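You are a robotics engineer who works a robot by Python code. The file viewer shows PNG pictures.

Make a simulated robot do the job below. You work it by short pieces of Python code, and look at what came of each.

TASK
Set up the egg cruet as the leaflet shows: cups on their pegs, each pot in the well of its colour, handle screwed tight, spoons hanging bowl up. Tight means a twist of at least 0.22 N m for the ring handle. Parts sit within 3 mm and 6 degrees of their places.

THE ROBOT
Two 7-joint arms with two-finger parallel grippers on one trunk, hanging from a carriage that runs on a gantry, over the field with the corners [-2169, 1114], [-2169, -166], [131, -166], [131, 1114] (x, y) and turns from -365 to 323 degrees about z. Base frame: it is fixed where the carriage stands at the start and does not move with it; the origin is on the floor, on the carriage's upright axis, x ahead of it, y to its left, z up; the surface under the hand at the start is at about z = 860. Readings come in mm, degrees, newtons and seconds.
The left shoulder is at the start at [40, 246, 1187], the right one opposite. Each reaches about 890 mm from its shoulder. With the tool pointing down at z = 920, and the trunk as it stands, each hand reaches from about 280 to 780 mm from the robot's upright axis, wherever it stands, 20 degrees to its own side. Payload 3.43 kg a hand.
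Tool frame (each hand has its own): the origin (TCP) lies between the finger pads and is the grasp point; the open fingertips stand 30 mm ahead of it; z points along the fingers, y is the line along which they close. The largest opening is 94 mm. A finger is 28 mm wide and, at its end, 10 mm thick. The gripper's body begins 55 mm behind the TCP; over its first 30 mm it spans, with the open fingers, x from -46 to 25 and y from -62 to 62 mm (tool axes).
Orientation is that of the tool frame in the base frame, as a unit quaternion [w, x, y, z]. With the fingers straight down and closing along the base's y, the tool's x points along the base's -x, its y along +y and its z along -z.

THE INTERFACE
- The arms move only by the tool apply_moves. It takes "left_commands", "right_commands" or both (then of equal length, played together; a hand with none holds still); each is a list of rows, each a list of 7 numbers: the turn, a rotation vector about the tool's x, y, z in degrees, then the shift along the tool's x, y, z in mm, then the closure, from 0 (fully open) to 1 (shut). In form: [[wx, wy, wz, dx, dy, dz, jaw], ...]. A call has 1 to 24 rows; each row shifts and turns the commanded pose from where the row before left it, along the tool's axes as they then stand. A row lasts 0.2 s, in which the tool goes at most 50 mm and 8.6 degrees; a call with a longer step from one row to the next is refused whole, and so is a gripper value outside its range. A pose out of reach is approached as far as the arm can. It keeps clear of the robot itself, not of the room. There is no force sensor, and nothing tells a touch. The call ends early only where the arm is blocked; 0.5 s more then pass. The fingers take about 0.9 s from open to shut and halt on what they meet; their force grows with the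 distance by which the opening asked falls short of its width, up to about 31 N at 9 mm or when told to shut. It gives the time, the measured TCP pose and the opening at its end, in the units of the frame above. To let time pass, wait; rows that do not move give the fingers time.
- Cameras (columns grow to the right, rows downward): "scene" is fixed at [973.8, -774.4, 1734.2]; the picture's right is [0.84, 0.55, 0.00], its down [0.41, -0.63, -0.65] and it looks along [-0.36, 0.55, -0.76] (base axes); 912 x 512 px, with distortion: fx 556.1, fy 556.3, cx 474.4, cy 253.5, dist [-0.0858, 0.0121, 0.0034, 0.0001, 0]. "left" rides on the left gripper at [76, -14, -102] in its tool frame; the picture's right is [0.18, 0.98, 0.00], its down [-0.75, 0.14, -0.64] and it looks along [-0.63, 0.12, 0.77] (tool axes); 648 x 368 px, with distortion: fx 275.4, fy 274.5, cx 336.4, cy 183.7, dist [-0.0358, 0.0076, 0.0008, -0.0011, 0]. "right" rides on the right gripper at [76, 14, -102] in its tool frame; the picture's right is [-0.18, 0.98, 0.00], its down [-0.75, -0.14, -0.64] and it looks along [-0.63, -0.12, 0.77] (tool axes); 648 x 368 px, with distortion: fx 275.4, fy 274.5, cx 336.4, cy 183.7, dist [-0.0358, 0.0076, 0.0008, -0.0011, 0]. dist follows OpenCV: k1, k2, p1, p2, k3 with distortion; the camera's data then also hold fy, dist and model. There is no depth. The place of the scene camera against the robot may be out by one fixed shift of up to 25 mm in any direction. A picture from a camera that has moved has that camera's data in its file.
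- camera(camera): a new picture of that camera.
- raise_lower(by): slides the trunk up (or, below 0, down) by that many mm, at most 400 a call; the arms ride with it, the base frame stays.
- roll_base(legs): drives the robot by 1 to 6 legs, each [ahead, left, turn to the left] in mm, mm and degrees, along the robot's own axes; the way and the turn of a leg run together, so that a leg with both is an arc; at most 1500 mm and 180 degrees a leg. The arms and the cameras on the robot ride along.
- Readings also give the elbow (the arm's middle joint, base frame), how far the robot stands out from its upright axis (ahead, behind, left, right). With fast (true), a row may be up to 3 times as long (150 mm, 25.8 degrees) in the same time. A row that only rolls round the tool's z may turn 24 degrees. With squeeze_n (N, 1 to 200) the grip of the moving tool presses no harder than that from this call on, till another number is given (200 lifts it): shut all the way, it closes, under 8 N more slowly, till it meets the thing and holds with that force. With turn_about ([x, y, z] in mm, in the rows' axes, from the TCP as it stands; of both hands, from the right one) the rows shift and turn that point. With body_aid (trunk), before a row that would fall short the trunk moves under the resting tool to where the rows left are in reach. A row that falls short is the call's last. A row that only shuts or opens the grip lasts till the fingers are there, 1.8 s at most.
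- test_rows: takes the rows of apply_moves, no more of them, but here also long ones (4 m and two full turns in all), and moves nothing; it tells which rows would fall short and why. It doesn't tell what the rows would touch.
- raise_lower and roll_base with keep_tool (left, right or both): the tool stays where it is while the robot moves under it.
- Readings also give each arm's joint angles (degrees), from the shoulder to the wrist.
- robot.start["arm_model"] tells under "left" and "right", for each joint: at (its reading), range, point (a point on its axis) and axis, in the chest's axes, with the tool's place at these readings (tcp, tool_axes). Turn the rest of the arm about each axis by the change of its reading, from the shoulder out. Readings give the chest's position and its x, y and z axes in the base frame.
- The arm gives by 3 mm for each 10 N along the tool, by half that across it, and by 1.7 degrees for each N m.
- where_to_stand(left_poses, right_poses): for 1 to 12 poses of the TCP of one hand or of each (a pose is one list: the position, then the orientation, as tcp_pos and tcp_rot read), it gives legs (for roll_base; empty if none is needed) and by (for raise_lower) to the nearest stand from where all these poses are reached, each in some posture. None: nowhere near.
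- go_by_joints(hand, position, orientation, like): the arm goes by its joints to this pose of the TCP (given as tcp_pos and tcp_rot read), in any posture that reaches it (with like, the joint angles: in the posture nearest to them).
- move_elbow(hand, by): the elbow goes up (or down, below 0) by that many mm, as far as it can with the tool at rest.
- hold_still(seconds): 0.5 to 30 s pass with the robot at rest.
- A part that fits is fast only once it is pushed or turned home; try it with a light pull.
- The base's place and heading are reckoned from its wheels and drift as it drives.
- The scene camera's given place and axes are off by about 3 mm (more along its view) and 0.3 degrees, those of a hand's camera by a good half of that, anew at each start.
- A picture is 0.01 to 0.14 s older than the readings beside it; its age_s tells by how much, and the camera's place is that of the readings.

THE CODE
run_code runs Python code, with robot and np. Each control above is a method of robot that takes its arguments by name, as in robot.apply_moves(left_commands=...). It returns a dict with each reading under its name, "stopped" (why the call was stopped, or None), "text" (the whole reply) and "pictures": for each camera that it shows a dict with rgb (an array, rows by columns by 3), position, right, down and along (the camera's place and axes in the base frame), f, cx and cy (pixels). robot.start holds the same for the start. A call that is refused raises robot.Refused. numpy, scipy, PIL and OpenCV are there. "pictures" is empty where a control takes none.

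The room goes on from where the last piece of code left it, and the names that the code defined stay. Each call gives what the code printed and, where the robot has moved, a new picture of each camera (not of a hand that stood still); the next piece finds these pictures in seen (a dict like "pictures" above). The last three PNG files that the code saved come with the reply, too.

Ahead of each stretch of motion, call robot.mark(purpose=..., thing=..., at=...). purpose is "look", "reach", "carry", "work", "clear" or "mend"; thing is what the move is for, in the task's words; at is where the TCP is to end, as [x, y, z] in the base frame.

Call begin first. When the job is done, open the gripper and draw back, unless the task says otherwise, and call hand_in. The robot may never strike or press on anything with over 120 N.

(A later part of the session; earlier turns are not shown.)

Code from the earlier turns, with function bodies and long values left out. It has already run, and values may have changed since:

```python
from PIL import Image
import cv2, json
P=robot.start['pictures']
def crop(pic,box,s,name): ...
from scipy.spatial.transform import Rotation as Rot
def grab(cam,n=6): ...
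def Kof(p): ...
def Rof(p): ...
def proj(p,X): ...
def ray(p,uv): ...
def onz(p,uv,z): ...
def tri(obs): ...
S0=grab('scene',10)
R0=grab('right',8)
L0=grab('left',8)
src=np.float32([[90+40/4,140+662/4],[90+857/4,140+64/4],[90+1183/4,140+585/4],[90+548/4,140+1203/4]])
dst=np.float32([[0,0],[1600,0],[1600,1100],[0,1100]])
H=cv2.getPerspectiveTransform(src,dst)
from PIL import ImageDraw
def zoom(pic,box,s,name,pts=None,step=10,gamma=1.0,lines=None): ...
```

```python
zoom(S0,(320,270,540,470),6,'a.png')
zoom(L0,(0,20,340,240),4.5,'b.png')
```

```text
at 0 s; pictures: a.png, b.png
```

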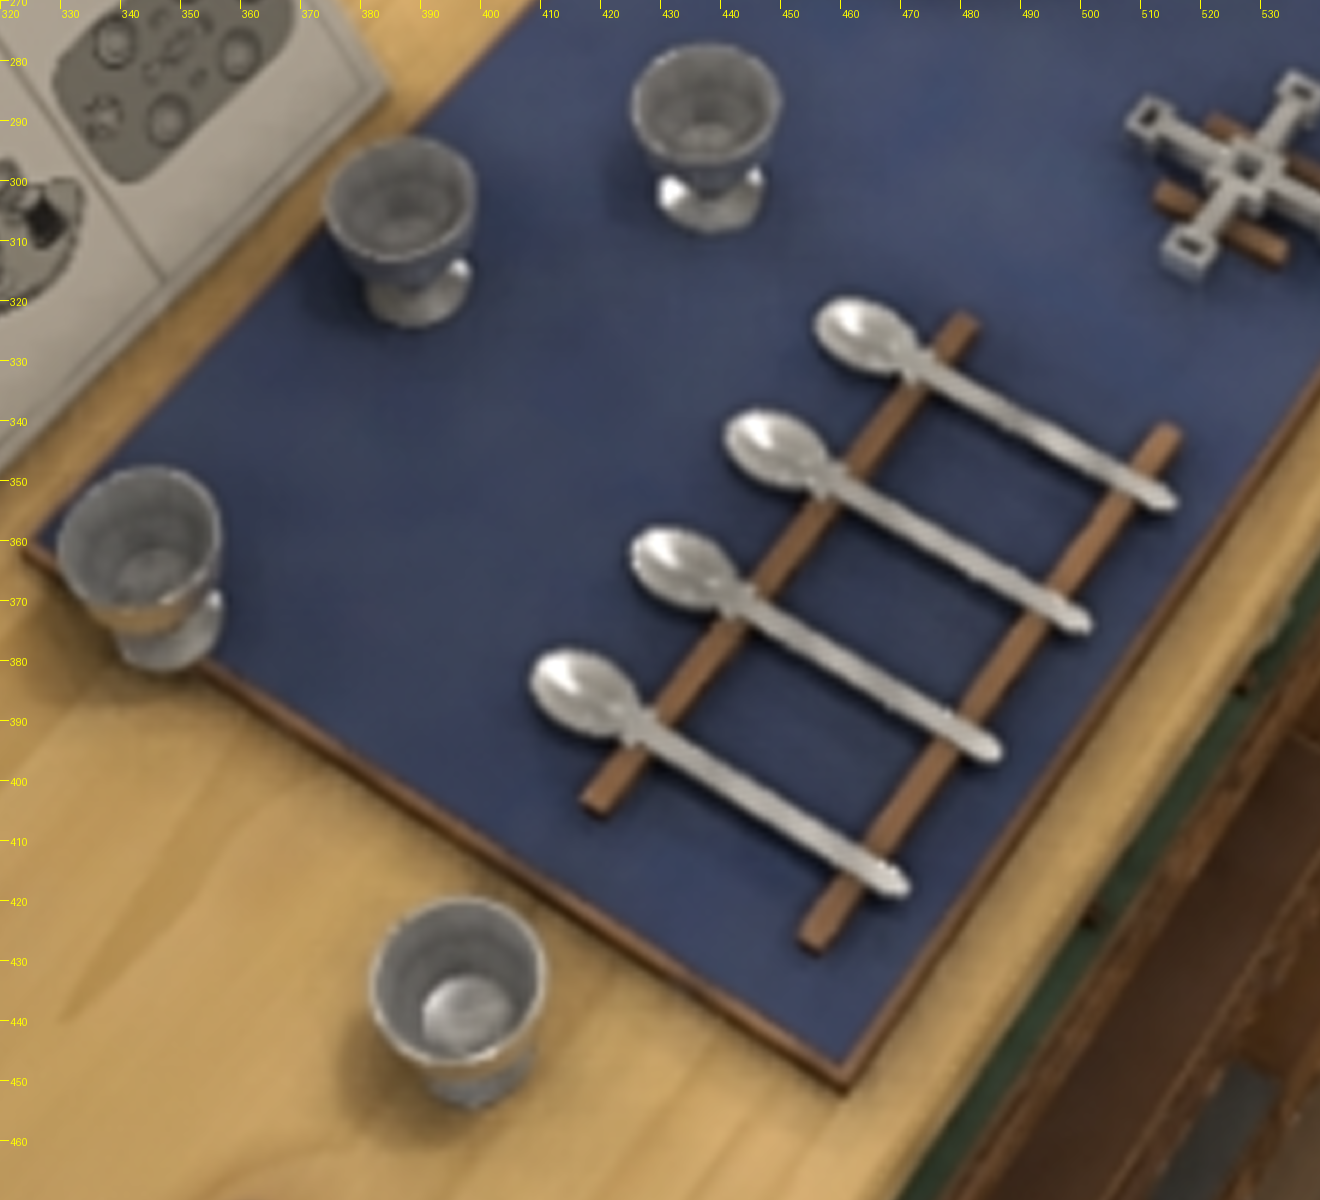

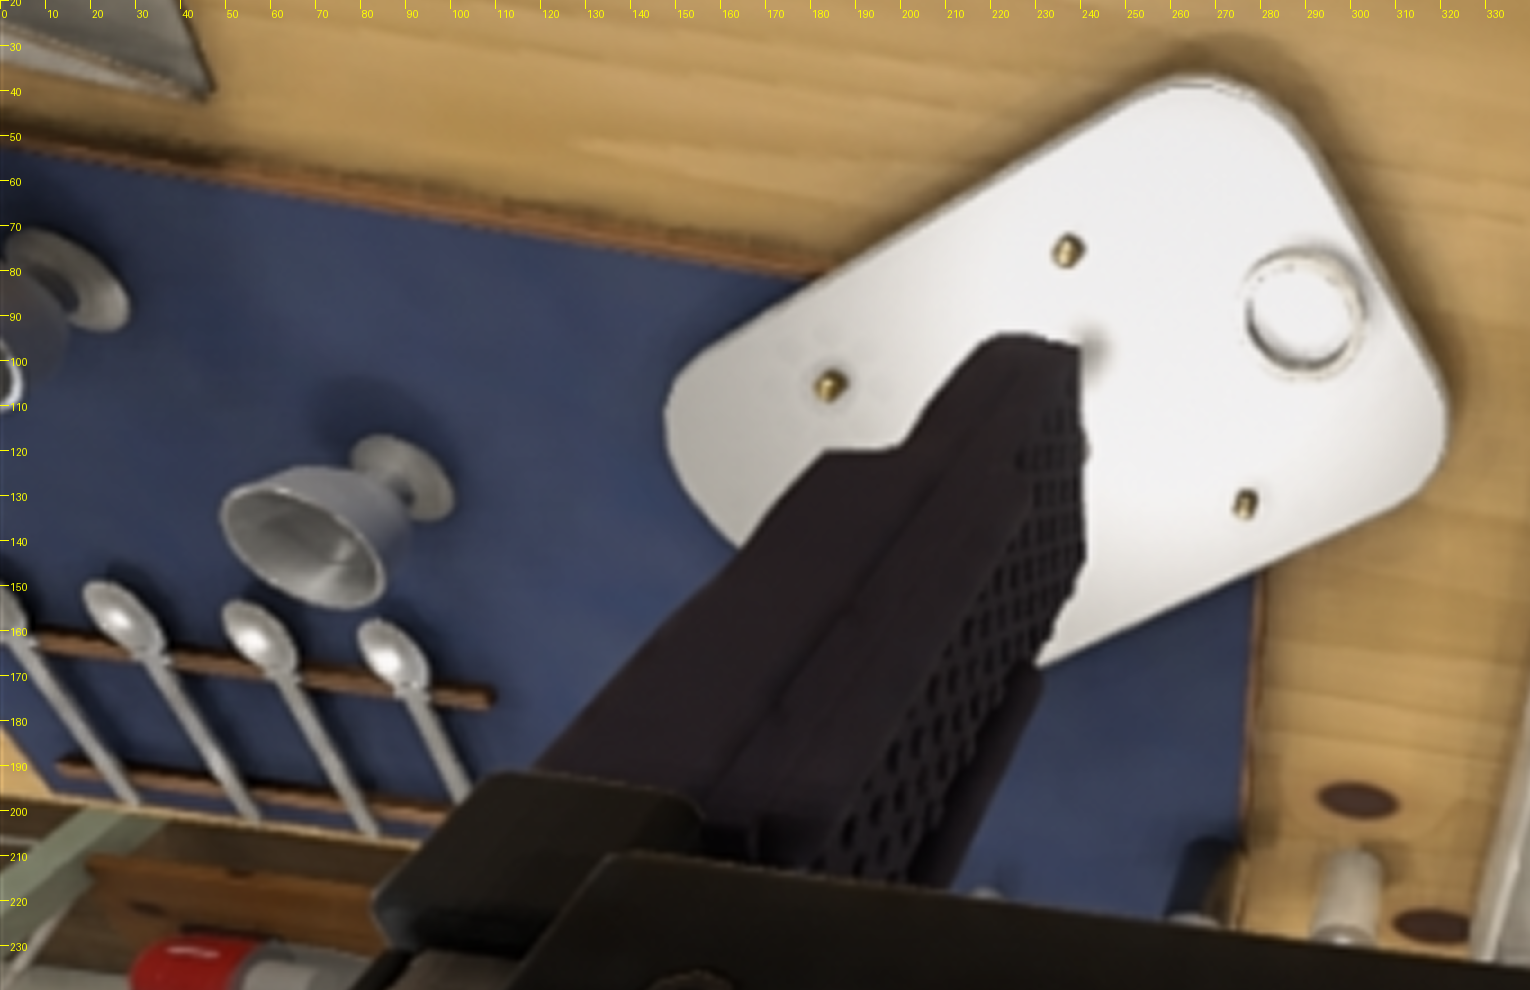

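```python
from scipy.optimize import least_squares
S0['cam']='scene';R0['cam']='right';L0['cam']='left'
CAL={c:np.zeros(6) for c in ('scene','left','right')}  # rot (deg, cam axes), shift (mm, cam axes)
def corr(p,cal=None):
    c=(cal or CAL)[p['cam']];R=Rof(p);q=dict(p)
    Rn=(R.T@Rot.from_rotvec(np.radians(c[:3])).as_matrix()).T
    q['position']=p['position']+R.T@c[3:];q['right'],q['down'],q['along']=Rn;return q
OBS={
'pA':[(S0,(454.0,200.0)),(L0,(237.2,75.5))],
'pB':[(S0,(495.9,198.3)),(R0,(592.3,63.8)),(L0,(276.7,131.8))],
'pC':[(S0,(455.5,230.2)),(R0,(480.4,66.7)),(L0,(184.3,105.3))],
'pD':[(S0,(499.9,228.3)),(R0,(516.2,117.4))],
's1':[(S0,(472.5,330.5)),(R0,(346,190.5)),(L0,(91.6,174.5))],
's2':[(S0,(457.5,350)),(R0,(316.8,194.8)),(L0,(63.4,170.2))],
's3':[(S0,(442,370.2)),(R0,(288.4,198.8)),(L0,(34.5,166))],
's4':[(S0,(426.5,390.7)),(R0,(260.8,202.6)),(L0,(5.5,161.8))],
'k1':[(R0,(577,152)),(L0,(301.7,197.7))],
'k2':[(S0,(606.7,220.8)),(L0,(318,225.6))],
'mc':[(S0,(323.3,361)),(R0,(175,96.5))],
'c1':[(S0,(437.8,287.5)),(R0,(352.8,153)),(L0,(67.3,141))],
'c2':[(S0,(386.8,303)),(R0,(279.2,124.3))],
'c3':[(S0,(343.3,359.3)),(R0,(184.3,150.8))],
'tip':[(S0,(476.3,175.5)),(R0,(609.5,102.8))],
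'car':[(S0,(527.8,297.6)),(R0,(418.7,205.4))],
'wW':[(S0,(473.8,182.8)),(L0,(289.5,90))],
'rail':[(S0,(481,322.7)),(R0,(361,188.3)),(L0,(109.5,175.5))],
'salt':[(S0,(588.5,210.5)),(R0,(590,192.8))],
}
def BA(show=True):
    names=list(OBS);X0=np.array([tri([(corr(p),uv) for p,uv in OBS[n]])[0] for n in names])
    cams=['scene','left','right']
    sig=np.r_[[.3]*3,[14]*3,[.18]*3,[1.8]*3,[.18]*3,[1.8]*3]
    def f(x):
        cal={c:x[6*i:6*i+6] for i,c in enumerate(cams)};r=list(x[:18]/sig);cache={}
        for i,n in enumerate(names):
            for p,uv in OBS[n]:
                if id(p) not in cache: cache[id(p)]=corr(p,cal)
                r+=list((proj(cache[id(p)],x[18+3*i:21+3*i])[0]-uv)/0.5)
        return np.array(r)
    s=least_squares(f,np.r_[np.concatenate([CAL[c] for c in cams]),X0.ravel()],loss='soft_l1')
    for i,c in enumerate(cams): CAL[c]=s.x[6*i:6*i+6]
    X={n:s.x[18+3*i:21+3*i] for i,n in enumerate(names)}
    if show:
        for c in cams: print(c,np.round(CAL[c],2).tolist())
        for n in names: print(n,X[n],[np.round(proj(corr(p),X[n])[0]-uv,1).tolist() for p,uv in OBS[n]])
    return X
X=BA()
print(corr(S0)['position']-S0['position'])
```

```text
scene [-0.01, -0.02, -0.01, 7.51, -8.83, -2.17]
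left [0.01, -0.09, -0.08, -0.08, 0.17, 0.11]
right [0.04, 0.1, 0.11, -0.12, -0.28, -0.06]
pA [451.2 -42.2 889. ] [[-0.0, 0.0], [0.0, 0.0]]
pB [526.7  13.6 889.1] [[0.4, -0.0], [0.0, -0.0], [-0.2, -0.2]]
pC [ 506.8 -117.8  890.8] [[-0.1, 0.1], [0.0, -0.1], [-0.0, 0.2]]
pD [582.1 -62.  890.8] [[-0.0, 0.1], [0.0, 0.0]]
s1 [ 671.  -302.8  886.1] [[0.0, -0.2], [-0.3, 0.4], [0.3, -0.3]]
s2 [ 671.4 -350.8  885.1] [[0.3, -0.1], [-0.2, 0.0], [-0.0, -0.2]]
s3 [ 671.5 -398.7  884.5] [[0.4, -0.0], [-0.1, -0.1], [-0.1, -0.1]]
s4 [ 671.5 -445.4  884.3] [[-0.1, 0.2], [0.7, -0.2], [-0.3, 0.1]]
k1 [679.7  65.5 862.9] [[0.0, 0.2], [0.0, -0.3]]
k2 [755.2 108.9 863.9] [[-0.2, 0.2], [0.1, 0.2]]
mc [ 479.2 -495.3  872. ] [[0.2, 0.0], [-0.1, -0.0]]
c1 [ 577.  -279.6  922.1] [[-0.9, -0.3], [-0.5, 0.0], [0.6, 0.4]]
c2 [ 521.  -358.5  921.2] [[-0.3, 0.1], [0.2, 0.1]]
c3 [ 533.2 -489.8  921.6] [[-0.1, 0.0], [0.1, 0.0]]
tip [515.5 -50.9 998.1] [[0.1, -0.1], [-0.0, -0.0]]
car [ 720.7 -188.2  891.9] [[-0.1, 0.1], [0.1, 0.1]]
wW [457.9  28.  890.5] [[0.0, -0.0], [-0.0, -0.0]]
rail [ 673.8 -277.7  881.1] [[0.2, 0.1], [0.2, -0.4], [-0.3, 0.1]]
salt [722.5  68.1 912.3] [[-0.0, 0.0], [0.0, 0.0]]
[3.4 8.5 7.4]
at 0 s; pictures: none, as the robot has not moved
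```

```python
S=corr(S0);Rr=corr(R0);Ll=corr(L0)
print('mat',onz(S,[(323.3,361),(460.5,450),(597.5,247.5),(509,207.5)],871))
print('pepper',tri([(S,(572.5,221.5)),(Rr,(557,197))]))
print('pepper foot',onz(S,[(570.3,237.3)],871),'salt foot',onz(S,[(585.8,225.7)],863))
print('ring foot',onz(S,[(568.3,279.2)],871))
print('cup4',onz(S,[(396.3,433.3)],921),onz(S,[(396.3,433.3)],913))
print('spoon',onz(S,[(456,323),(516,353.5),(408.5,381.5),(471.3,418.3)],885))
print('carrier',onz(S,[(511.5,289.3),(537,285.2),(544.8,306),(518,310.8)],892))
print('leaf bottom',onz(S,[(385.7,286),(227,440.7)],865))
print('leaf top..',[onz(S,[(304,156),(100,305.5)],z) for z in (1050,1100,1150)])
print('table',onz(S,[(145,396),(672,148),(447,132),(440,511)],863))
print('bin',onz(S,[(617,198),(445,129),(510,72),(665,127)],920))
print('well black',onz(S,[(479.6,246)],891))
zoom(S0,(545,240,605,300),18,'a.png',step=5)
zoom(S0,(450,310,525,385),16,'b.png',step=5)
zoom(S0,(310,330,380,400),16,'c.png',step=5)
```

```text
mat [[ 478.3 -495.2  871. ]
 [ 773.5 -494.4  871. ]
 [ 773.2   19.6  871. ]
 [ 556.6   20.3  871. ]]
pepper (array([711.6,  10.7, 921.7]), [array([-0. ,  0.1]), array([0.2, 0.1])])
pepper foot [[712.1  14.2 871. ]] salt foot [[722.7  71.2 863. ]]
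ring foot [[759.8 -89.9 871. ]]
cup4 [[ 688.2 -542.4  921. ]] [[ 685.4 -540.2  913. ]]
spoon [[ 636.5 -305.6  885. ]
 [ 761.5 -300.9  885. ]
 [ 635.9 -448.3  885. ]
 [ 761.9 -445.2  885. ]]
carrier [[ 684.9 -187.8  892. ]
 [ 721.  -152.5  892. ]
 [ 757.  -187.5  892. ]
 [ 720.5 -224.2  892. ]]
leaf bottom [[ 462.1 -298.9  865. ]
 [ 443.7 -693.8  865. ]]
leaf top.. [array([[ 231.2, -235.5, 1050. ],
       [ 213. , -677.8, 1050. ]]), array([[ 285.1, -273.8, 1100. ],
       [ 268.2, -684.2, 1100. ]]), array([[ 339.1, -312.2, 1150. ],
       [ 323.5, -690.6, 1150. ]])]
table [[ 256.3 -722.8  863. ]
 [ 789.2  443.   863. ]
 [ 275.1  180.4  863. ]
 [ 798.8 -587.5  863. ]]
bin [[760.  129.4 920. ]
 [309.6 126.3 920. ]
 [308.8 439.1 920. ]
 [758.3 435.7 920. ]]
well black [[ 573.3 -127.3  891. ]]
at 0 s; pictures: a.png, b.png, c.png
```

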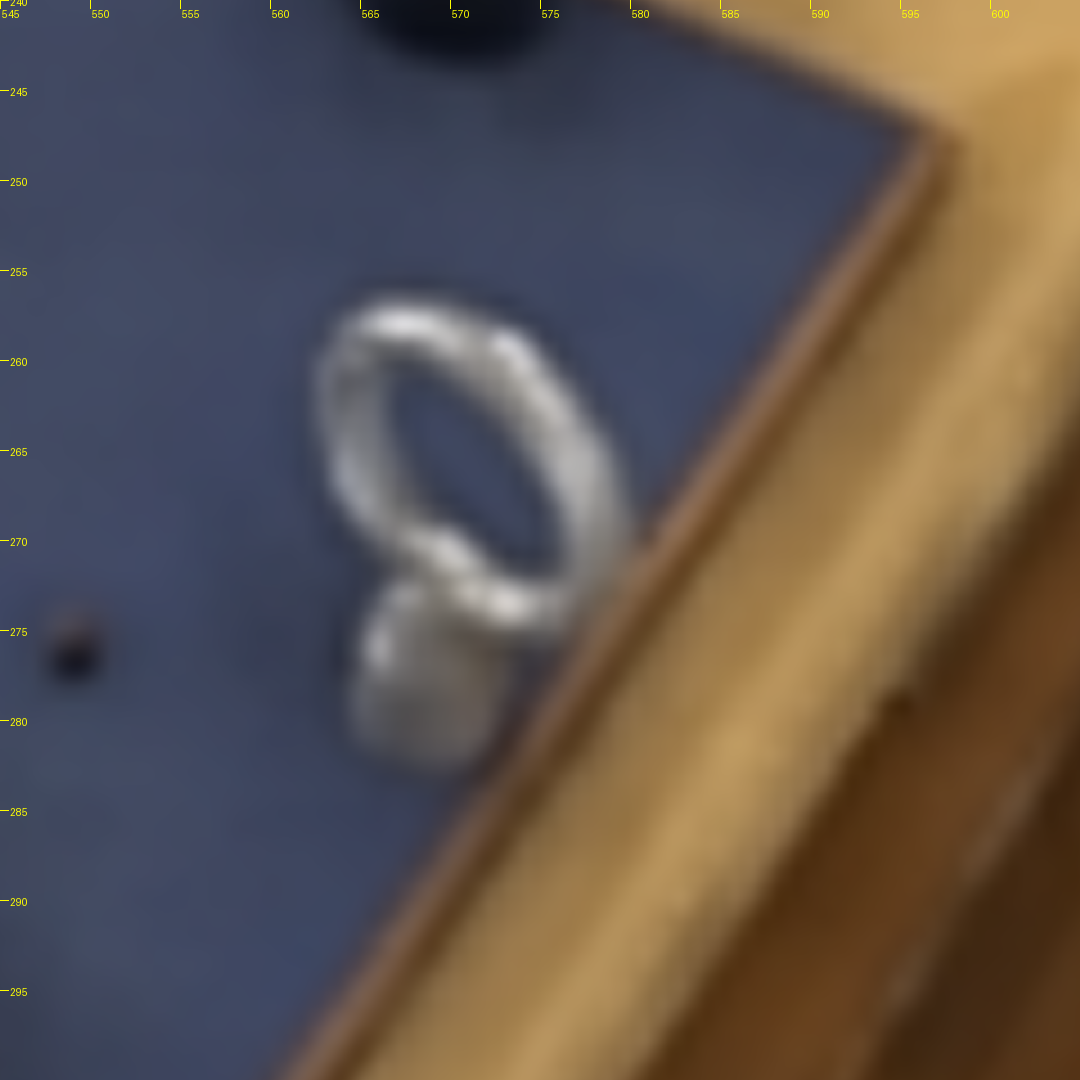

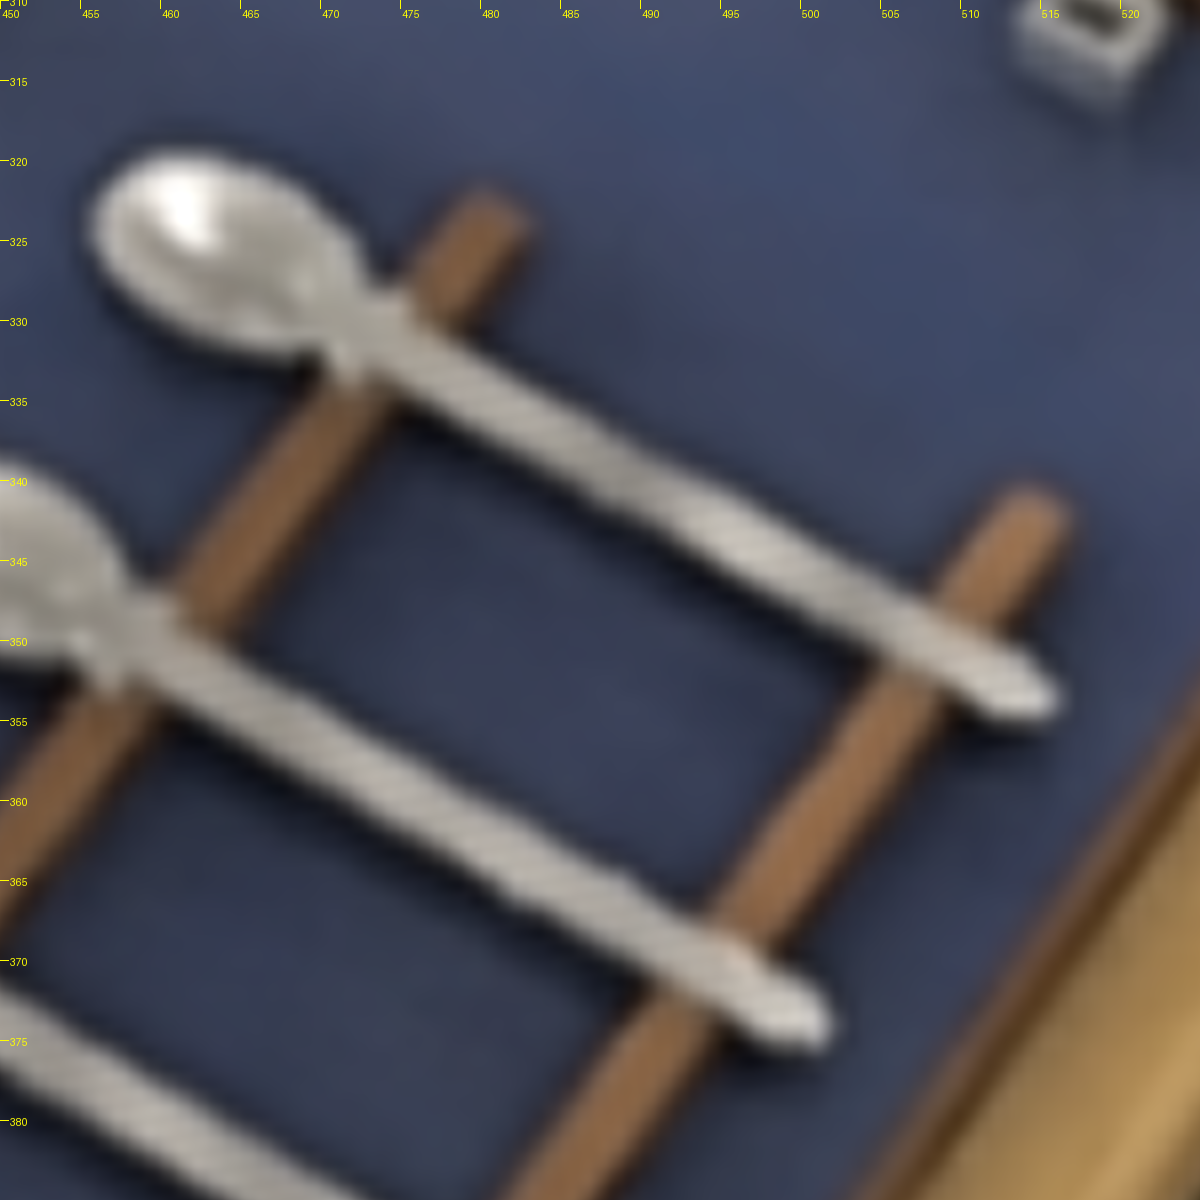

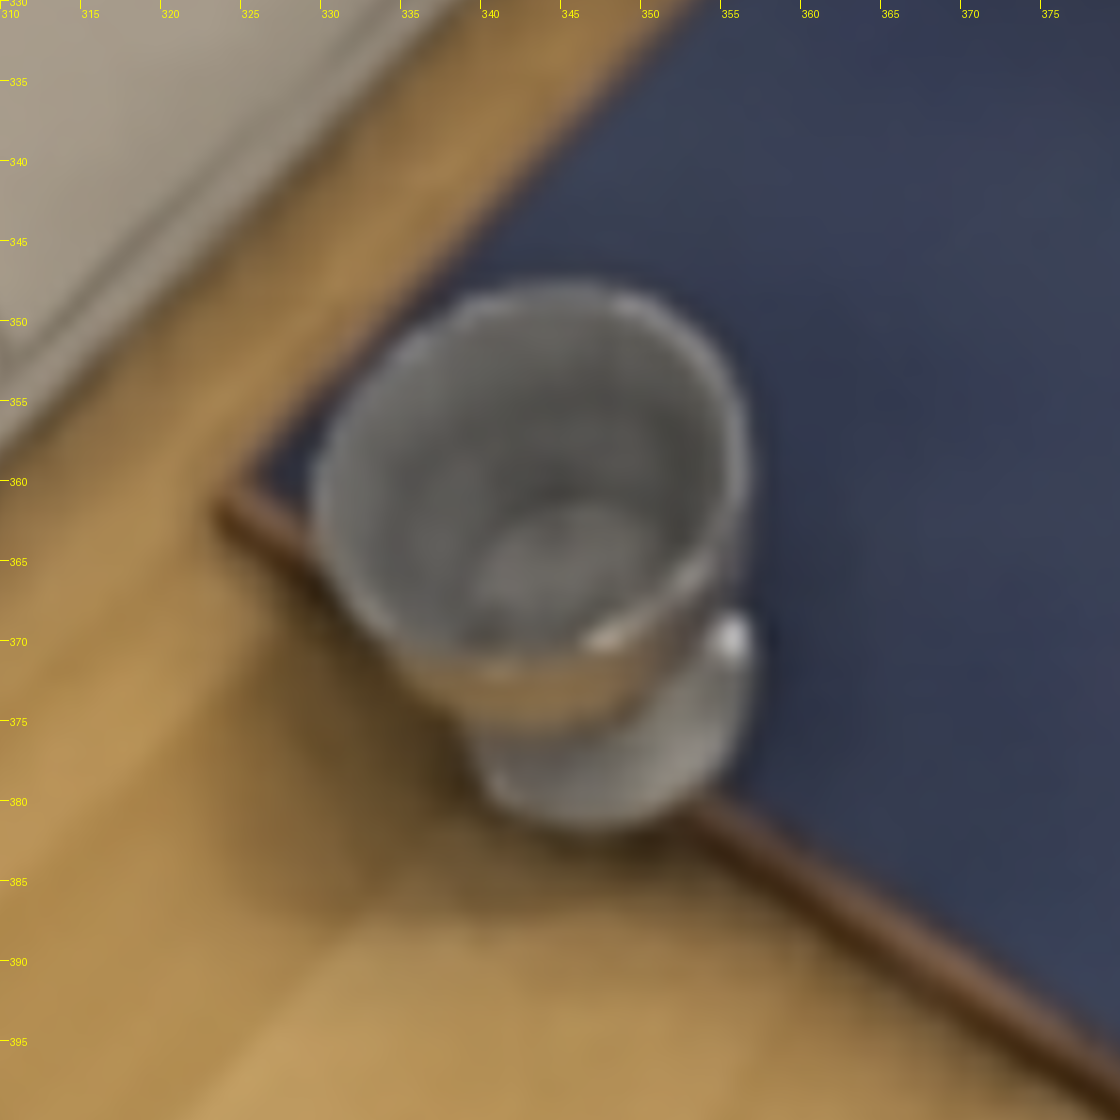

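```python
AM=robot.start['arm_model']
def rodr(a,t):
    K=np.array([[0,-a[2],a[1]],[a[2],0,-a[0]],[-a[1],a[0],0]]);return np.eye(3)+np.sin(t)*K+(1-np.cos(t))*K@K
def fk(h,q):
    m=AM[h];R=np.eye(3);t=np.zeros(3);pts=[];axs=[]
    for i in range(7):
        a=np.array(m['axis'][i]);a=a/np.linalg.norm(a);p=np.array(m['point'][i])
        pts.append(R@p+t);axs.append(R@a)
        Ri=rodr(a,np.radians(q[i]-m['at'][i]));t=t+R@(p-Ri@p);R=R@Ri
    return R@np.array(m['tcp'])+t,R@np.array(m['tool_axes']).T,np.array(pts),np.array(axs)
def ik(h,p,R,chest,q0,it=80,yaw=0):
    Rc=rodr([0,0,1],np.radians(yaw));p=Rc.T@(np.array(p)-chest);R=Rc.T@R
    rg=np.array(AM[h]['range']);q=np.array(q0,float)
    for k in range(it):
        pp,RR,pts,axs=fk(h,q)
        e=np.r_[(p-pp)/200,Rot.from_matrix(R@RR.T).as_rotvec()]
        J=np.r_[np.cross(axs,pp-pts).T/200,axs.T]
        Ji=J.T@np.linalg.inv(J@J.T+1e-3*np.eye(6))
        g=np.exp(-(q-rg[:,0])/12)-np.exp(-(rg[:,1]-q)/12)
        dq=np.degrees(Ji@e)+((np.eye(7)-Ji@J)@g*12 if k<it-10 else 0)
        dq*=min(1,15/max(1e-9,abs(dq).max()));q=np.clip(q+dq,rg[:,0],rg[:,1])
    pp,RR,pts,_=fk(h,q)
    err=np.linalg.norm(p-pp)+np.degrees(Rot.from_matrix(R@RR.T).magnitude())
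    return q,err,min((q-rg[:,0]).min(),(rg[:,1]-q).min()),pts@Rc.T+chest
def Rt(az,tilt=0):
    # tool x has azimuth az when pointing down; tilt>0 swings the fingers towards tool x (camera on top), tilt<0 away from it
    a=np.radians(az);x=np.array([np.cos(a),np.sin(a),0]);z=np.array([0,0,-1.]);t=np.radians(tilt)
    x,z=x*np.cos(t)-z*np.sin(t),z*np.cos(t)+x*np.sin(t)
    return np.c_[x,np.cross(z,x),z]
def best(h,p,R,chest,yaw=0):
    out=[]
    for j7 in (-120,120):
        for q0 in ([110,40,-110,90,-50,30,j7],[60,40,-60,80,0,0,j7]):
            r=ik(h,p,R,chest,q0,yaw=yaw)
            if r[1]<1: out.append(r)
    return max(out,key=lambda r:r[2]) if out else None
C0=np.array([516.7,-52.])
def u(a): return np.array([np.cos(np.radians(a)),np.sin(np.radians(a)),0])
T=[('cup1',(577,-280,937),Rt(180)),('cup4',(685,-540,930),Rt(180)),('cup3',(533,-490,937),Rt(180)),('pegA',(451,-42,947),Rt(180)),('pegD',(582,-62,947),Rt(180)),
('pepper',(712,11,925),Rt(90)),('pepper',(712,11,925),Rt(270)),('salt',(722,68,915),Rt(90)),('salt',(722,68,915),Rt(270)),('carrier',(721,-188,910),Rt(180)),('ring',(760,-90,925),Rt(70)),('ring',(760,-90,925),Rt(250)),('top',(517,-52,1040),Rt(0)),
('sp1',(636,-304,901),Rt(180,-45)),('sp4',(636,-447,901),Rt(180,-45))]
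for a in (36,126,216,306):
    R=Rt(a+180,45)
    for z in (1003,1105): T.append(('slot%d_%d'%(a,z),np.r_[C0,z]+36*u(a)-22*R[:,2],R))
for chest in ([125,-100,1290],):
  for n,p,R in T:
    s=n.ljust(14)
    for h in ('right','left'):
        r=best(h,p,R,np.array(chest));s+=(' --- ' if r is None else ' %s m%d el%s'%(np.round(r[0]).astype(int).tolist(),r[2],np.round(r[3][3]).astype(int).tolist())).ljust(72)
    print(s)
```

```text
cup1           [97, 35, -116, 106, -67, 0, 160] m11 el[459, -515, 1315]                ---                                                                    
cup4           [96, 47, -121, 68, -66, 14, 114] m17 el[418, -574, 1300]                ---                                                                    
cup3           [101, 68, -120, 111, -70, -3, 131] m14 el[319, -649, 1304]              ---                                                                    
pegA           [108, -7, -120, 109, -54, 7, -156] m15 el[486, -276, 1377]              [111, 10, -127, 124, -52, 0, -163] m9 el[488, 179, 1391]               
pegD           [114, -10, -137, 91, -38, 23, -168] m3 el[476, -264, 1401]              [93, 14, -107, 94, -73, 1, 170] m1 el[501, 199, 1297]                  
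pepper         ---                                                                     [95, 10, -122, 66, -63, 17, 59] m21 el[503, 179, 1304]                 
pepper         ---                                                                     [95, 10, -123, 66, -63, 17, -121] m21 el[503, 178, 1305]               
salt           ---                                                                     [94, 16, -122, 65, -63, 16, 52] m21 el[499, 213, 1295]                 
salt           ---                                                                     [94, 16, -123, 65, -62, 16, -128] m21 el[499, 213, 1297]               
carrier        [90, 6, -118, 57, -66, 15, 144] m17 el[505, -352, 1278]                 ---                                                                    
ring           [49, -18, -14, 45, -4, -97, 137] m5 el[428, -235, 1105]                 [49, -16, -10, 46, -22, -98, -70] m7 el[430, 49, 1100]                 
ring           [49, -18, -16, 45, 7, -97, -53] m4 el[426, -231, 1105]                  [56, -14, -7, 35, -49, -93, 134] m8 el[453, 58, 1132]                  
top            [117, -1, -116, 104, -58, 20, 15] m21 el[472, -312, 1433]               [119, 14, -120, 116, -58, 16, 10] m25 el[466, 201, 1439]               
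sp1            [67, 53, -101, 115, -25, -58, 119] m28 el[375, -597, 1195]              [49, -12, -82, 67, -12, -80, 94] m10 el[411, 43, 1079]                 
sp4            [44, 72, -77, 114, -15, -41, 96] m30 el[262, -660, 1201]                ---                                                                    
slot36_1003    ---                                                                     [108, 23, -131, 90, -38, 59, -156] m15 el[477, 256, 1369]              
slot36_1105    ---                                                                     [119, 25, -128, 94, -41, 67, -151] m18 el[452, 269, 1426]              
slot126_1003   ---                                                                     [57, 62, -74, 142, -45, -32, -87] m1 el[326, 430, 1194]                
slot126_1105   ---                                                                     ---                                                                    
slot216_1003   [102, 13, -115, 138, -59, -52, -10] m6 el[497, -396, 1348]              ---                                                                    
slot216_1105   [126, 13, -110, 143, -58, -32, 2] m0 el[444, -396, 1478]                [145, -22, -113, 123, -73, 17, 77] m0 el[348, -9, 1531]                
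slot306_1003   [96, 27, -111, 97, -41, 39, -135] m35 el[479, -474, 1311]               ---                                                                    
slot306_1105   [106, 29, -108, 101, -43, 46, -127] m39 el[465, -487, 1369]             ---
at 0 s; pictures: none, as the robot has not moved
```

```python
import time
def quat(R):
    q=Rot.from_matrix(R).as_quat();return [float(q[3]),float(q[0]),float(q[1]),float(q[2])]
def pose(p,R): return [float(v) for v in p]+quat(R)
r=robot.where_to_stand(right_poses=[pose(T[i][1],T[i][2]) for i in (0,1,2,3,4,9,13,14)],left_poses=[pose(T[i][1],T[i][2]) for i in (5,7,10,12)])
print(r['text'])
t0=time.time()
for chest in ([125,-160,1230],[125,-60,1230],[125,0,1230],[60,-160,1260]):
  print(chest)
  for n,p,R in T:
    s=n.ljust(14)
    for h in ('right','left'):
        r=best(h,p,R,np.array(chest));s+=(' --- ' if r is None else ' %s m%d el%s'%(np.round(r[0]).astype(int).tolist(),r[2],np.round(r[3][3]).astype(int).tolist())).ljust(66)
    print(s)
print(time.time()-t0)
```

```text
slot36_1003    ---                                                               [112, 21, -126, 91, -39, 62, -149] m21 el[474, 283, 1335]        
slot36_1105    ---                                                               [122, 22, -123, 92, -41, 71, -144] m23 el[447, 291, 1389]        
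slot126_1003   ---                                                               ---                                                              
slot126_1105   ---                                                               ---                                                              
slot216_1003   ---                                                               ---                                                              
slot216_1105   ---                                                               [154, -22, -108, 116, -74, 27, 69] m0 el[306, 31, 1498]          
slot306_1003   [102, 34, -109, 102, -46, 44, -135] m36 el[457, -472, 1283]       ---                                                              
slot306_1105   [114, 35, -108, 103, -45, 53, -127] m38 el[437, -476, 1343]       ---                                                              
[125, 0, 1230]
cup1           [111, 48, -124, 111, -69, 7, 150] m15 el[399, -482, 1303]         ---                                                              
cup4           [102, 48, -127, 55, -71, 22, 98] m12 el[407, -483, 1264]          ---                                                              
cup3           [116, 77, -125, 103, -79, 3, 115] m5 el[264, -570, 1258]          ---                                                              
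pegA           [119, 9, -122, 126, -52, 9, -158] m13 el[468, -275, 1382]         [118, -4, -118, 115, -52, 14, -154] m18 el[469, 198, 1375]       
pegD           [126, 3, -141, 106, -35, 23, -172] m0 el[454, -243, 1410]         [121, -12, -134, 91, -39, 30, -166] m6 el[456, 154, 1380]        
pepper         [101, -8, -125, 55, -65, 29, -114] m14 el[494, -172, 1274]        [101, -4, -125, 59, -64, 28, 66] m18 el[498, 195, 1279]          
pepper         [101, -8, -125, 55, -65, 29, 66] m14 el[494, -173, 1273]          [101, -4, -125, 59, -64, 28, -114] m18 el[498, 195, 1279]        
salt           [47, -23, -17, 54, -7, -105, 125] m0 el[411, -107, 1041]          [101, 3, -124, 62, -64, 25, 62] m19 el[502, 239, 1276]           
salt           [48, -22, -24, 53, 15, -105, -72] m0 el[412, -107, 1043]          [101, 3, -125, 62, -64, 25, -118] m20 el[502, 238, 1276]         
carrier        [100, 20, -122, 71, -66, 18, 142] m17 el[490, -336, 1273]         ---                                                              
ring           [99, 0, -128, 49, -66, 31, -107] m18 el[502, -219, 1265]          ---                                                              
ring           [99, 0, -128, 49, -66, 31, 73] m18 el[502, -219, 1265]            ---                                                              
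top            [128, 16, -118, 118, -58, 25, 10] m25 el[437, -310, 1424]         [126, -1, -115, 104, -57, 29, 16] m22 el[447, 214, 1418]         
sp1            [53, 70, -75, 121, -34, -47, 111] m22 el[283, -555, 1150]         ---                                                              
sp4            [48, 86, -73, 113, -22, -26, 99] m31 el[213, -582, 1199]          ---                                                              
slot36_1003    ---                                                               [109, 14, -121, 87, -38, 61, -144] m25 el[487, 304, 1323]        
slot36_1105    ---                                                               [119, 16, -118, 88, -39, 69, -138] m28 el[464, 313, 1377]        
slot126_1003   ---                                                               [92, 36, -95, 140, -53, -34, -52] m3 el[456, 422, 1238]          
slot126_1105   ---                                                               [116, 36, -95, 142, -53, -16, -36] m2 el[429, 419, 1358]         
slot216_1003   ---                                                               ---                                                              
slot216_1105   ---                                                               ---                                                              
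slot306_1003   [107, 41, -115, 104, -47, 48, -141] m31 el[432, -446, 1296]       ---                                                              
slot306_1105   [118, 42, -112, 105, -50, 57, -134] m34 el[411, -451, 1345]       ---                                                              
[60, -160, 1260]
cup1           [100, 21, -116, 90, -68, 10, 159] m13 el[424, -501, 1305]         [93, -19, -112, 49, -74, 17, 160] m4 el[411, -51, 1266]          
cup4           [97, 31, -125, 53, -67, 23, 115] m16 el[404, -557, 1279]          ---                                                              
cup3           [106, 52, -123, 103, -68, 5, 139] m15 el[325, -657, 1307]         ---                                                              
pegA           [113, -16, -124, 91, -49, 22, -162] m6 el[398, -285, 1370]        ---                                                              
pegD           [95, -14, -112, 55, -74, 17, 161] m8 el[421, -294, 1278]          [101, 18, -115, 87, -68, 11, 160] m12 el[428, 162, 1310]         
pepper         ---                                                               [95, 6, -127, 44, -66, 29, 43] m18 el[440, 98, 1269]             
pepper         ---                                                               [95, 6, -129, 45, -65, 30, -136] m18 el[440, 97, 1272]           
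salt           ---                                                               [93, 9, -128, 39, -66, 30, 35] m18 el[439, 116, 1256]            
salt           ---                                                               [94, 9, -131, 41, -64, 32, -142] m16 el[439, 117, 1260]          
carrier        ---                                                               ---                                                              
ring           ---                                                               [66, -13, -6, 22, -9, -89, -87] m10 el[414, 9, 1155]             
ring           ---                                                               [66, -13, -6, 22, -9, -89, 93] m10 el[414, 9, 1155]              
top            [117, -12, -117, 81, -61, 32, 4] m11 el[396, -309, 1397]          [122, 21, -123, 109, -61, 22, -6] m22 el[385, 185, 1417]         
sp1            [70, 39, -93, 104, -44, -55, 131] m40 el[366, -595, 1163]         [53, -5, -74, 70, -27, -76, 100] m17 el[373, 26, 1066]           
sp4            [55, 60, -77, 107, -31, -45, 106] m36 el[266, -683, 1152]         ---                                                              
slot36_1003    ---                                                               [103, 18, -126, 65, -77, 69, 166] m6 el[426, 168, 1316]          
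slot36_1105    ---                                                               [117, 15, -134, 69, -78, 82, 165] m6 el[406, 154, 1393]          
slot126_1003   ---                                                               [62, 69, -70, 134, -46, -15, -91] m9 el[236, 392, 1200]          
slot126_1105   ---                                                               [86, 69, -73, 137, -56, -3, -75] m6 el[248, 392, 1259]           
slot216_1003   [101, 12, -107, 123, -57, -42, -21] m20 el[433, -445, 1316]       [128, -17, -128, 121, -74, -2, 73] m6 el[361, -36, 1442]         
slot216_1105   [123, 11, -106, 126, -55, -24, -11] m17 el[389, -443, 1436]       [146, -11, -122, 125, -71, 11, 65] m12 el[297, -2, 1523]         
slot306_1003   [98, 13, -112, 77, -41, 49, -134] m34 el[435, -454, 1298]         ---                                                              
slot306_1105   [108, 15, -109, 80, -42, 56, -128] m37 el[422, -463, 1355]        ---                                                              
65.62290549278259
at 0 s; pictures: scene
```

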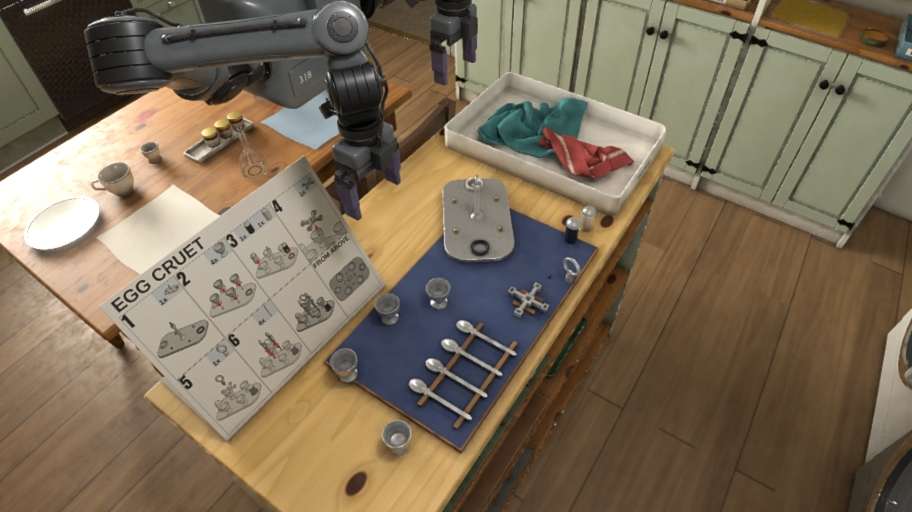

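```python
T2=[('cup1',(577,-280,940),Rt(225)),('cup2',(521,-358,940),Rt(225)),('cup3',(533,-490,940),Rt(225)),('cup3hi',(533,-490,1030),Rt(225)),('cup4',(685,-540,930),Rt(225)),('cup4hi',(685,-540,1020),Rt(225)),('pegA',(451,-42,947),Rt(225)),('pegB',(527,14,947),Rt(225)),('pegBhi',(527,14,1080),Rt(225)),('pegD',(582,-62,947),Rt(225)),('carrier',(721,-188,910),Rt(180)),('ring',(760,-90,925),Rt(250)),('ringhi',(760,-90,1000),Rt(250)),('top',(517,-52,1080),Rt(0))]
def ikm(h,p,R,chest,q0=[110,40,-115,90,-60,20,60],yaw=0):
    return ik(h,p,R,np.array(chest,float),q0,it=50,yaw=yaw)
for chest in ([128,-20,1240],[128,-50,1240]):
    print(chest)
    for n,p,R in T2:
        r=ikm('right',p,R,chest);print(n,np.round(r[0]).astype(int),round(r[1],1),round(r[2]),np.round(r[3][3]))
    for n,p,R in [('pep',(712,11,925),Rt(90)),('salt',(722,68,915),Rt(90)),('wb',(573,-127,935),Rt(126))]:
        r=ikm('left',p,R,chest);print(n,np.round(r[0]).astype(int),round(r[1],1),round(r[2]),np.round(r[3][3]))
print(proj(S,[(0,0,1187),(0,0,1100),(0,0,1000),(100,0,1100)]))
```

```text
[128, -20, 1240]
cup1 [ 111   45 -125  112  -67    6  108] 0.0 17 [ 414. -489. 1315.]
cup2 [ 114   63 -126  121  -72    2  100] 0.0 12 [ 336. -557. 1293.]
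cup3 [ 114   76 -125  106  -78    2   73] 0.0 6 [ 272. -589. 1267.]
cup3hi [ 139   73 -139  108  -84   12   75] 6.3 0 [ 262. -585. 1314.]
cup4 [ 102   49 -126   60  -70   20   57] 0.0 14 [ 406. -507. 1272.]
cup4hi [ 115   48 -133   62  -77   26   56] 0.0 7 [ 397. -503. 1325.]
pegA [ 110    9 -115  123  -62    6  156] 0.0 16 [ 491. -294. 1344.]
pegB [ 109    1 -116  102  -62   13  145] 0.0 22 [ 494. -245. 1337.]
pegBhi [ 128    3 -112  105  -61   31  147] 0.0 23 [ 444. -257. 1439.]
pegD [ 109   11 -120  101  -61   14  133] 0.0 23 [ 491. -307. 1338.]
carrier [  99   18 -121   70  -66   17  144] 0.0 18 [ 497. -345. 1275.]
ring [  98   -3 -128   46  -66   31   74] 0.0 18 [ 505. -223. 1265.]
ringhi [ 107   -3 -130   51  -67   38   76] 0.0 17 [ 496. -226. 1319.]
top [ 132   13 -116  116  -58   30   12] 0.0 26 [ 429. -316. 1453.]
pep [ 101   -1 -124   62  -64   25   66] 0.0 20 [ 504.  196. 1286.]
salt [ 100    6 -124   65  -64   22   61] 0.0 20 [ 506.  238. 1281.]
wb [ 104  -12 -116   79  -64   19  128] 0.0 11 [ 487.  130. 1308.]
[128, -50, 1240]
cup1 [ 111   41 -124  112  -66    7  113] 0.0 18 [ 430. -499. 1320.]
cup2 [ 113   59 -126  122  -71    2  105] 0.0 13 [ 357. -572. 1301.]
cup3 [ 114   74 -125  110  -77    2   79] 0.0 7 [ 284. -614. 1272.]
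cup3hi [ 136   71 -136  112  -84   12   80] 1.1 0 [ 273. -610. 1318.]
cup4 [ 103   49 -126   66  -70   18   62] 0.0 14 [ 406. -536. 1277.]
cup4hi [ 117   48 -133   68  -76   25   61] 0.0 8 [ 396. -532. 1331.]
pegA [ 109    5 -113  119  -63    7  157] 0.0 15 [ 493. -296. 1340.]
pegB [ 108   -3 -114   98  -62   15  146] 0.0 20 [ 492. -248. 1332.]
pegBhi [ 127   -1 -111  100  -61   33  148] 0.0 22 [ 445. -259. 1435.]
pegD [ 109    7 -119   98  -61   15  135] 0.0 23 [ 494. -310. 1336.]
carrier [  98   14 -120   68  -66   18  146] 0.0 18 [ 502. -353. 1273.]
ring [  97   -9 -130   41  -65   35   75] 0.0 14 [ 499. -222. 1258.]
ringhi [ 106   -8 -132   47  -66   42   77] 0.0 15 [ 493. -227. 1313.]
top [ 131    8 -115  112  -57   31   14] 0.0 27 [ 433. -318. 1453.]
pep [ 101    4 -124   66  -64   23   65] 0.0 20 [ 505.  193. 1290.]
salt [ 100   11 -124   68  -64   21   59] 0.0 20 [ 504.  233. 1284.]
wb [ 106   -7 -117   85  -62   18  129] 0.0 16 [ 493.  128. 1315.]
[[292.5  14.6]
 [301.   50.4]
 [310.   87.7]
 [332.7  61.9]]
at 0 s; pictures: none, as the robot has not moved
```

```python
from scipy.spatial.transform import Slerp
ST={}
def upd(r):
    ST['r']=r
    for h in ('left','right'):
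        q=r[h+'_tcp_rot'];ST[h]=(np.array(r[h+'_tcp_pos'],float),Rot.from_quat([q[1],q[2],q[3],q[0]]).as_matrix())
    return r
def azt(R):
    z=R[:,2];y=R[:,1];az=np.degrees(np.arctan2(y[0],-y[1]))%360
    return az,np.degrees(np.arctan2(z@u(az),-z[2])),np.degrees(np.arcsin(y[2]))
def rep(hs=('right','left')):
    r=ST['r']
    for h in hs: print(h,ST[h][0],'az/tilt/roll',np.round(azt(ST[h][1]),2).tolist(),'gap',r[h+'_finger_gap'],'q',r[h+'_joint angles'],'el',r[h+'_elbow'])
    print('t',r['time'],'stopped',r['stopped'],'base',r['robot x, y, heading'],'chest',r['chest position'])
robot.mark(purpose='reach',thing='first egg cup',at=[581,-317,1170])
upd(robot.raise_lower(by=55));rep()
upd(robot.roll_base(legs=[[126,-40,0]]));rep();print(ST['r']['text'])
```

```text
right [ 457.2 -277.1 1167.5] az/tilt/roll [180.11, 0.0, -0.11] gap 94.2 q [139.6, 43.0, -123.6, 106.9, -83.8, 33.7, 145.2] el [225.2, -458.3, 1429.9]
left [ 383.8   77.7 1211.8] az/tilt/roll [180.0, 0.11, 0.0] gap 93.9 q [158.0, 16.2, -128.0, 116.0, -47.6, 52.1, -172.4] el [186.1, 314.1, 1542.2]
t 1.3 stopped None base [-2.0, 0.1, -0.1] chest [-0.4, 1.2, 1241.2]
right [ 582.3 -317.8 1170. ] az/tilt/roll [180.0, -0.0, -0.11] gap 94.2 q [139.7, 43.0, -123.6, 106.9, -83.8, 33.7, 145.1] el [350.4, -497.7, 1430.2]
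left [ 509.6   37.8 1211.6] az/tilt/roll [180.0, 0.11, 0.0] gap 93.9 q [158.1, 16.2, -128.0, 116.0, -47.7, 52.2, -172.4] el [310.2, 277.9, 1544.8]
t 2.8 stopped None base [127.0, -41.0, -0.2] chest [126.0, -40.9, 1241.1]
time: 2.8
left_tcp_pos: [509.6, 37.8, 1211.6]
left_tcp_rot: [-0.001, 0.0, 1.0, 0.0]
left_finger_gap: 93.9
left_joint angles: [158.1, 16.2, -128.0, 116.0, -47.7, 52.2, -172.4]
left_elbow: [310.2, 277.9, 1544.8]
right_tcp_pos: [582.3, -317.8, 1170.0]
right_tcp_rot: [0.0, 0.0, 1.0, -0.001]
right_finger_gap: 94.2
right_joint angles: [139.7, 43.0, -123.6, 106.9, -83.8, 33.7, 145.1]
right_elbow: [350.4, -497.7, 1430.2]
trunk travel left (down, up): [-554.0, 227.0]
robot x, y, heading: [127.0, -41.0, -0.2]
stands out: [511.0, 94.0, 390.0, 540.0]
chest position: [126.0, -40.9, 1241.1]
chest axes: [[1.0, -0.001, 0.0001], [0.001, 1.0, 0.0], [-0.0001, 0.0, 1.0]]
at 3 s; pictures: scene, right, left
```

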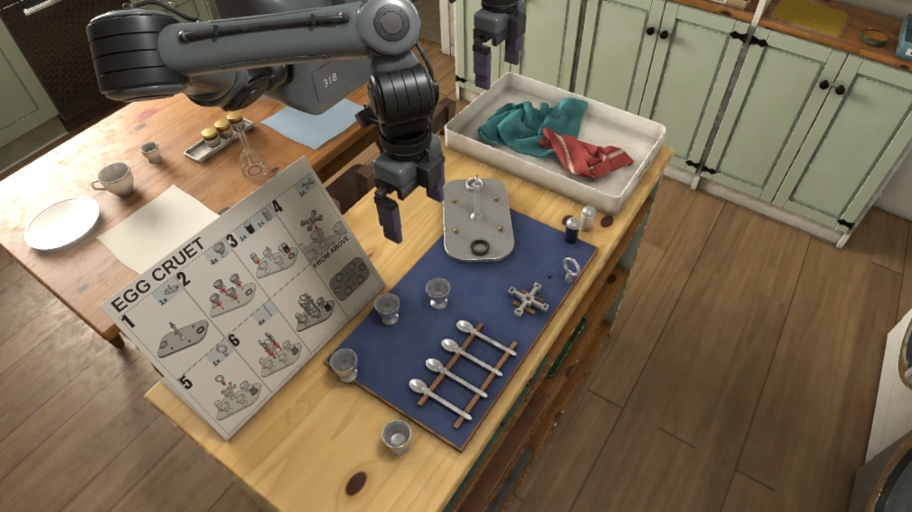

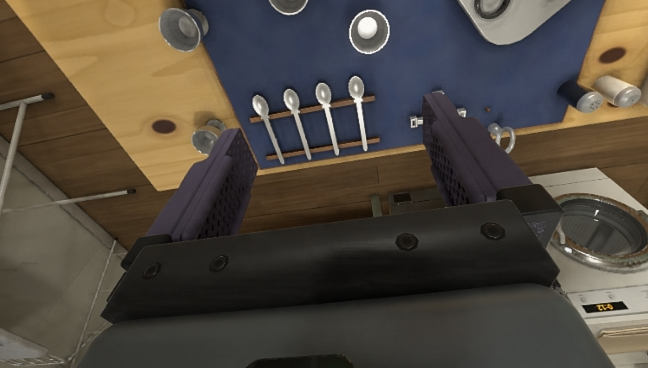

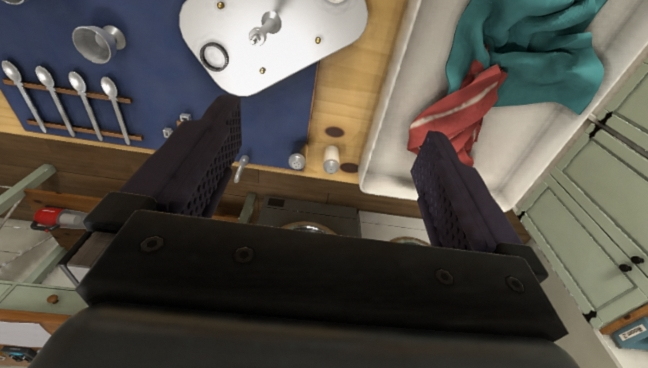

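```python
EPOCH=1
for p in (S0,R0,L0): p['ep']=0
def G(cam,n=4):
    p=grab(cam,n);p['cam']=cam;p['ep']=EPOCH
    if cam!='scene': p['tcp']=ST[cam]
    return p
R1=G('right');L1=G('left')
pts=np.array(list(X.values()))
zoom(R1,(140,0,420,180),5.5,'a.png',pts=proj(corr(R1),pts))
zoom(L1,(170,0,380,190),7,'b.png',pts=proj(corr(L1),pts))
zoom(R1,(400,0,648,170),6,'c.png',pts=proj(corr(R1),pts))
```

```text
at 3 s; pictures: a.png, b.png, c.png
```

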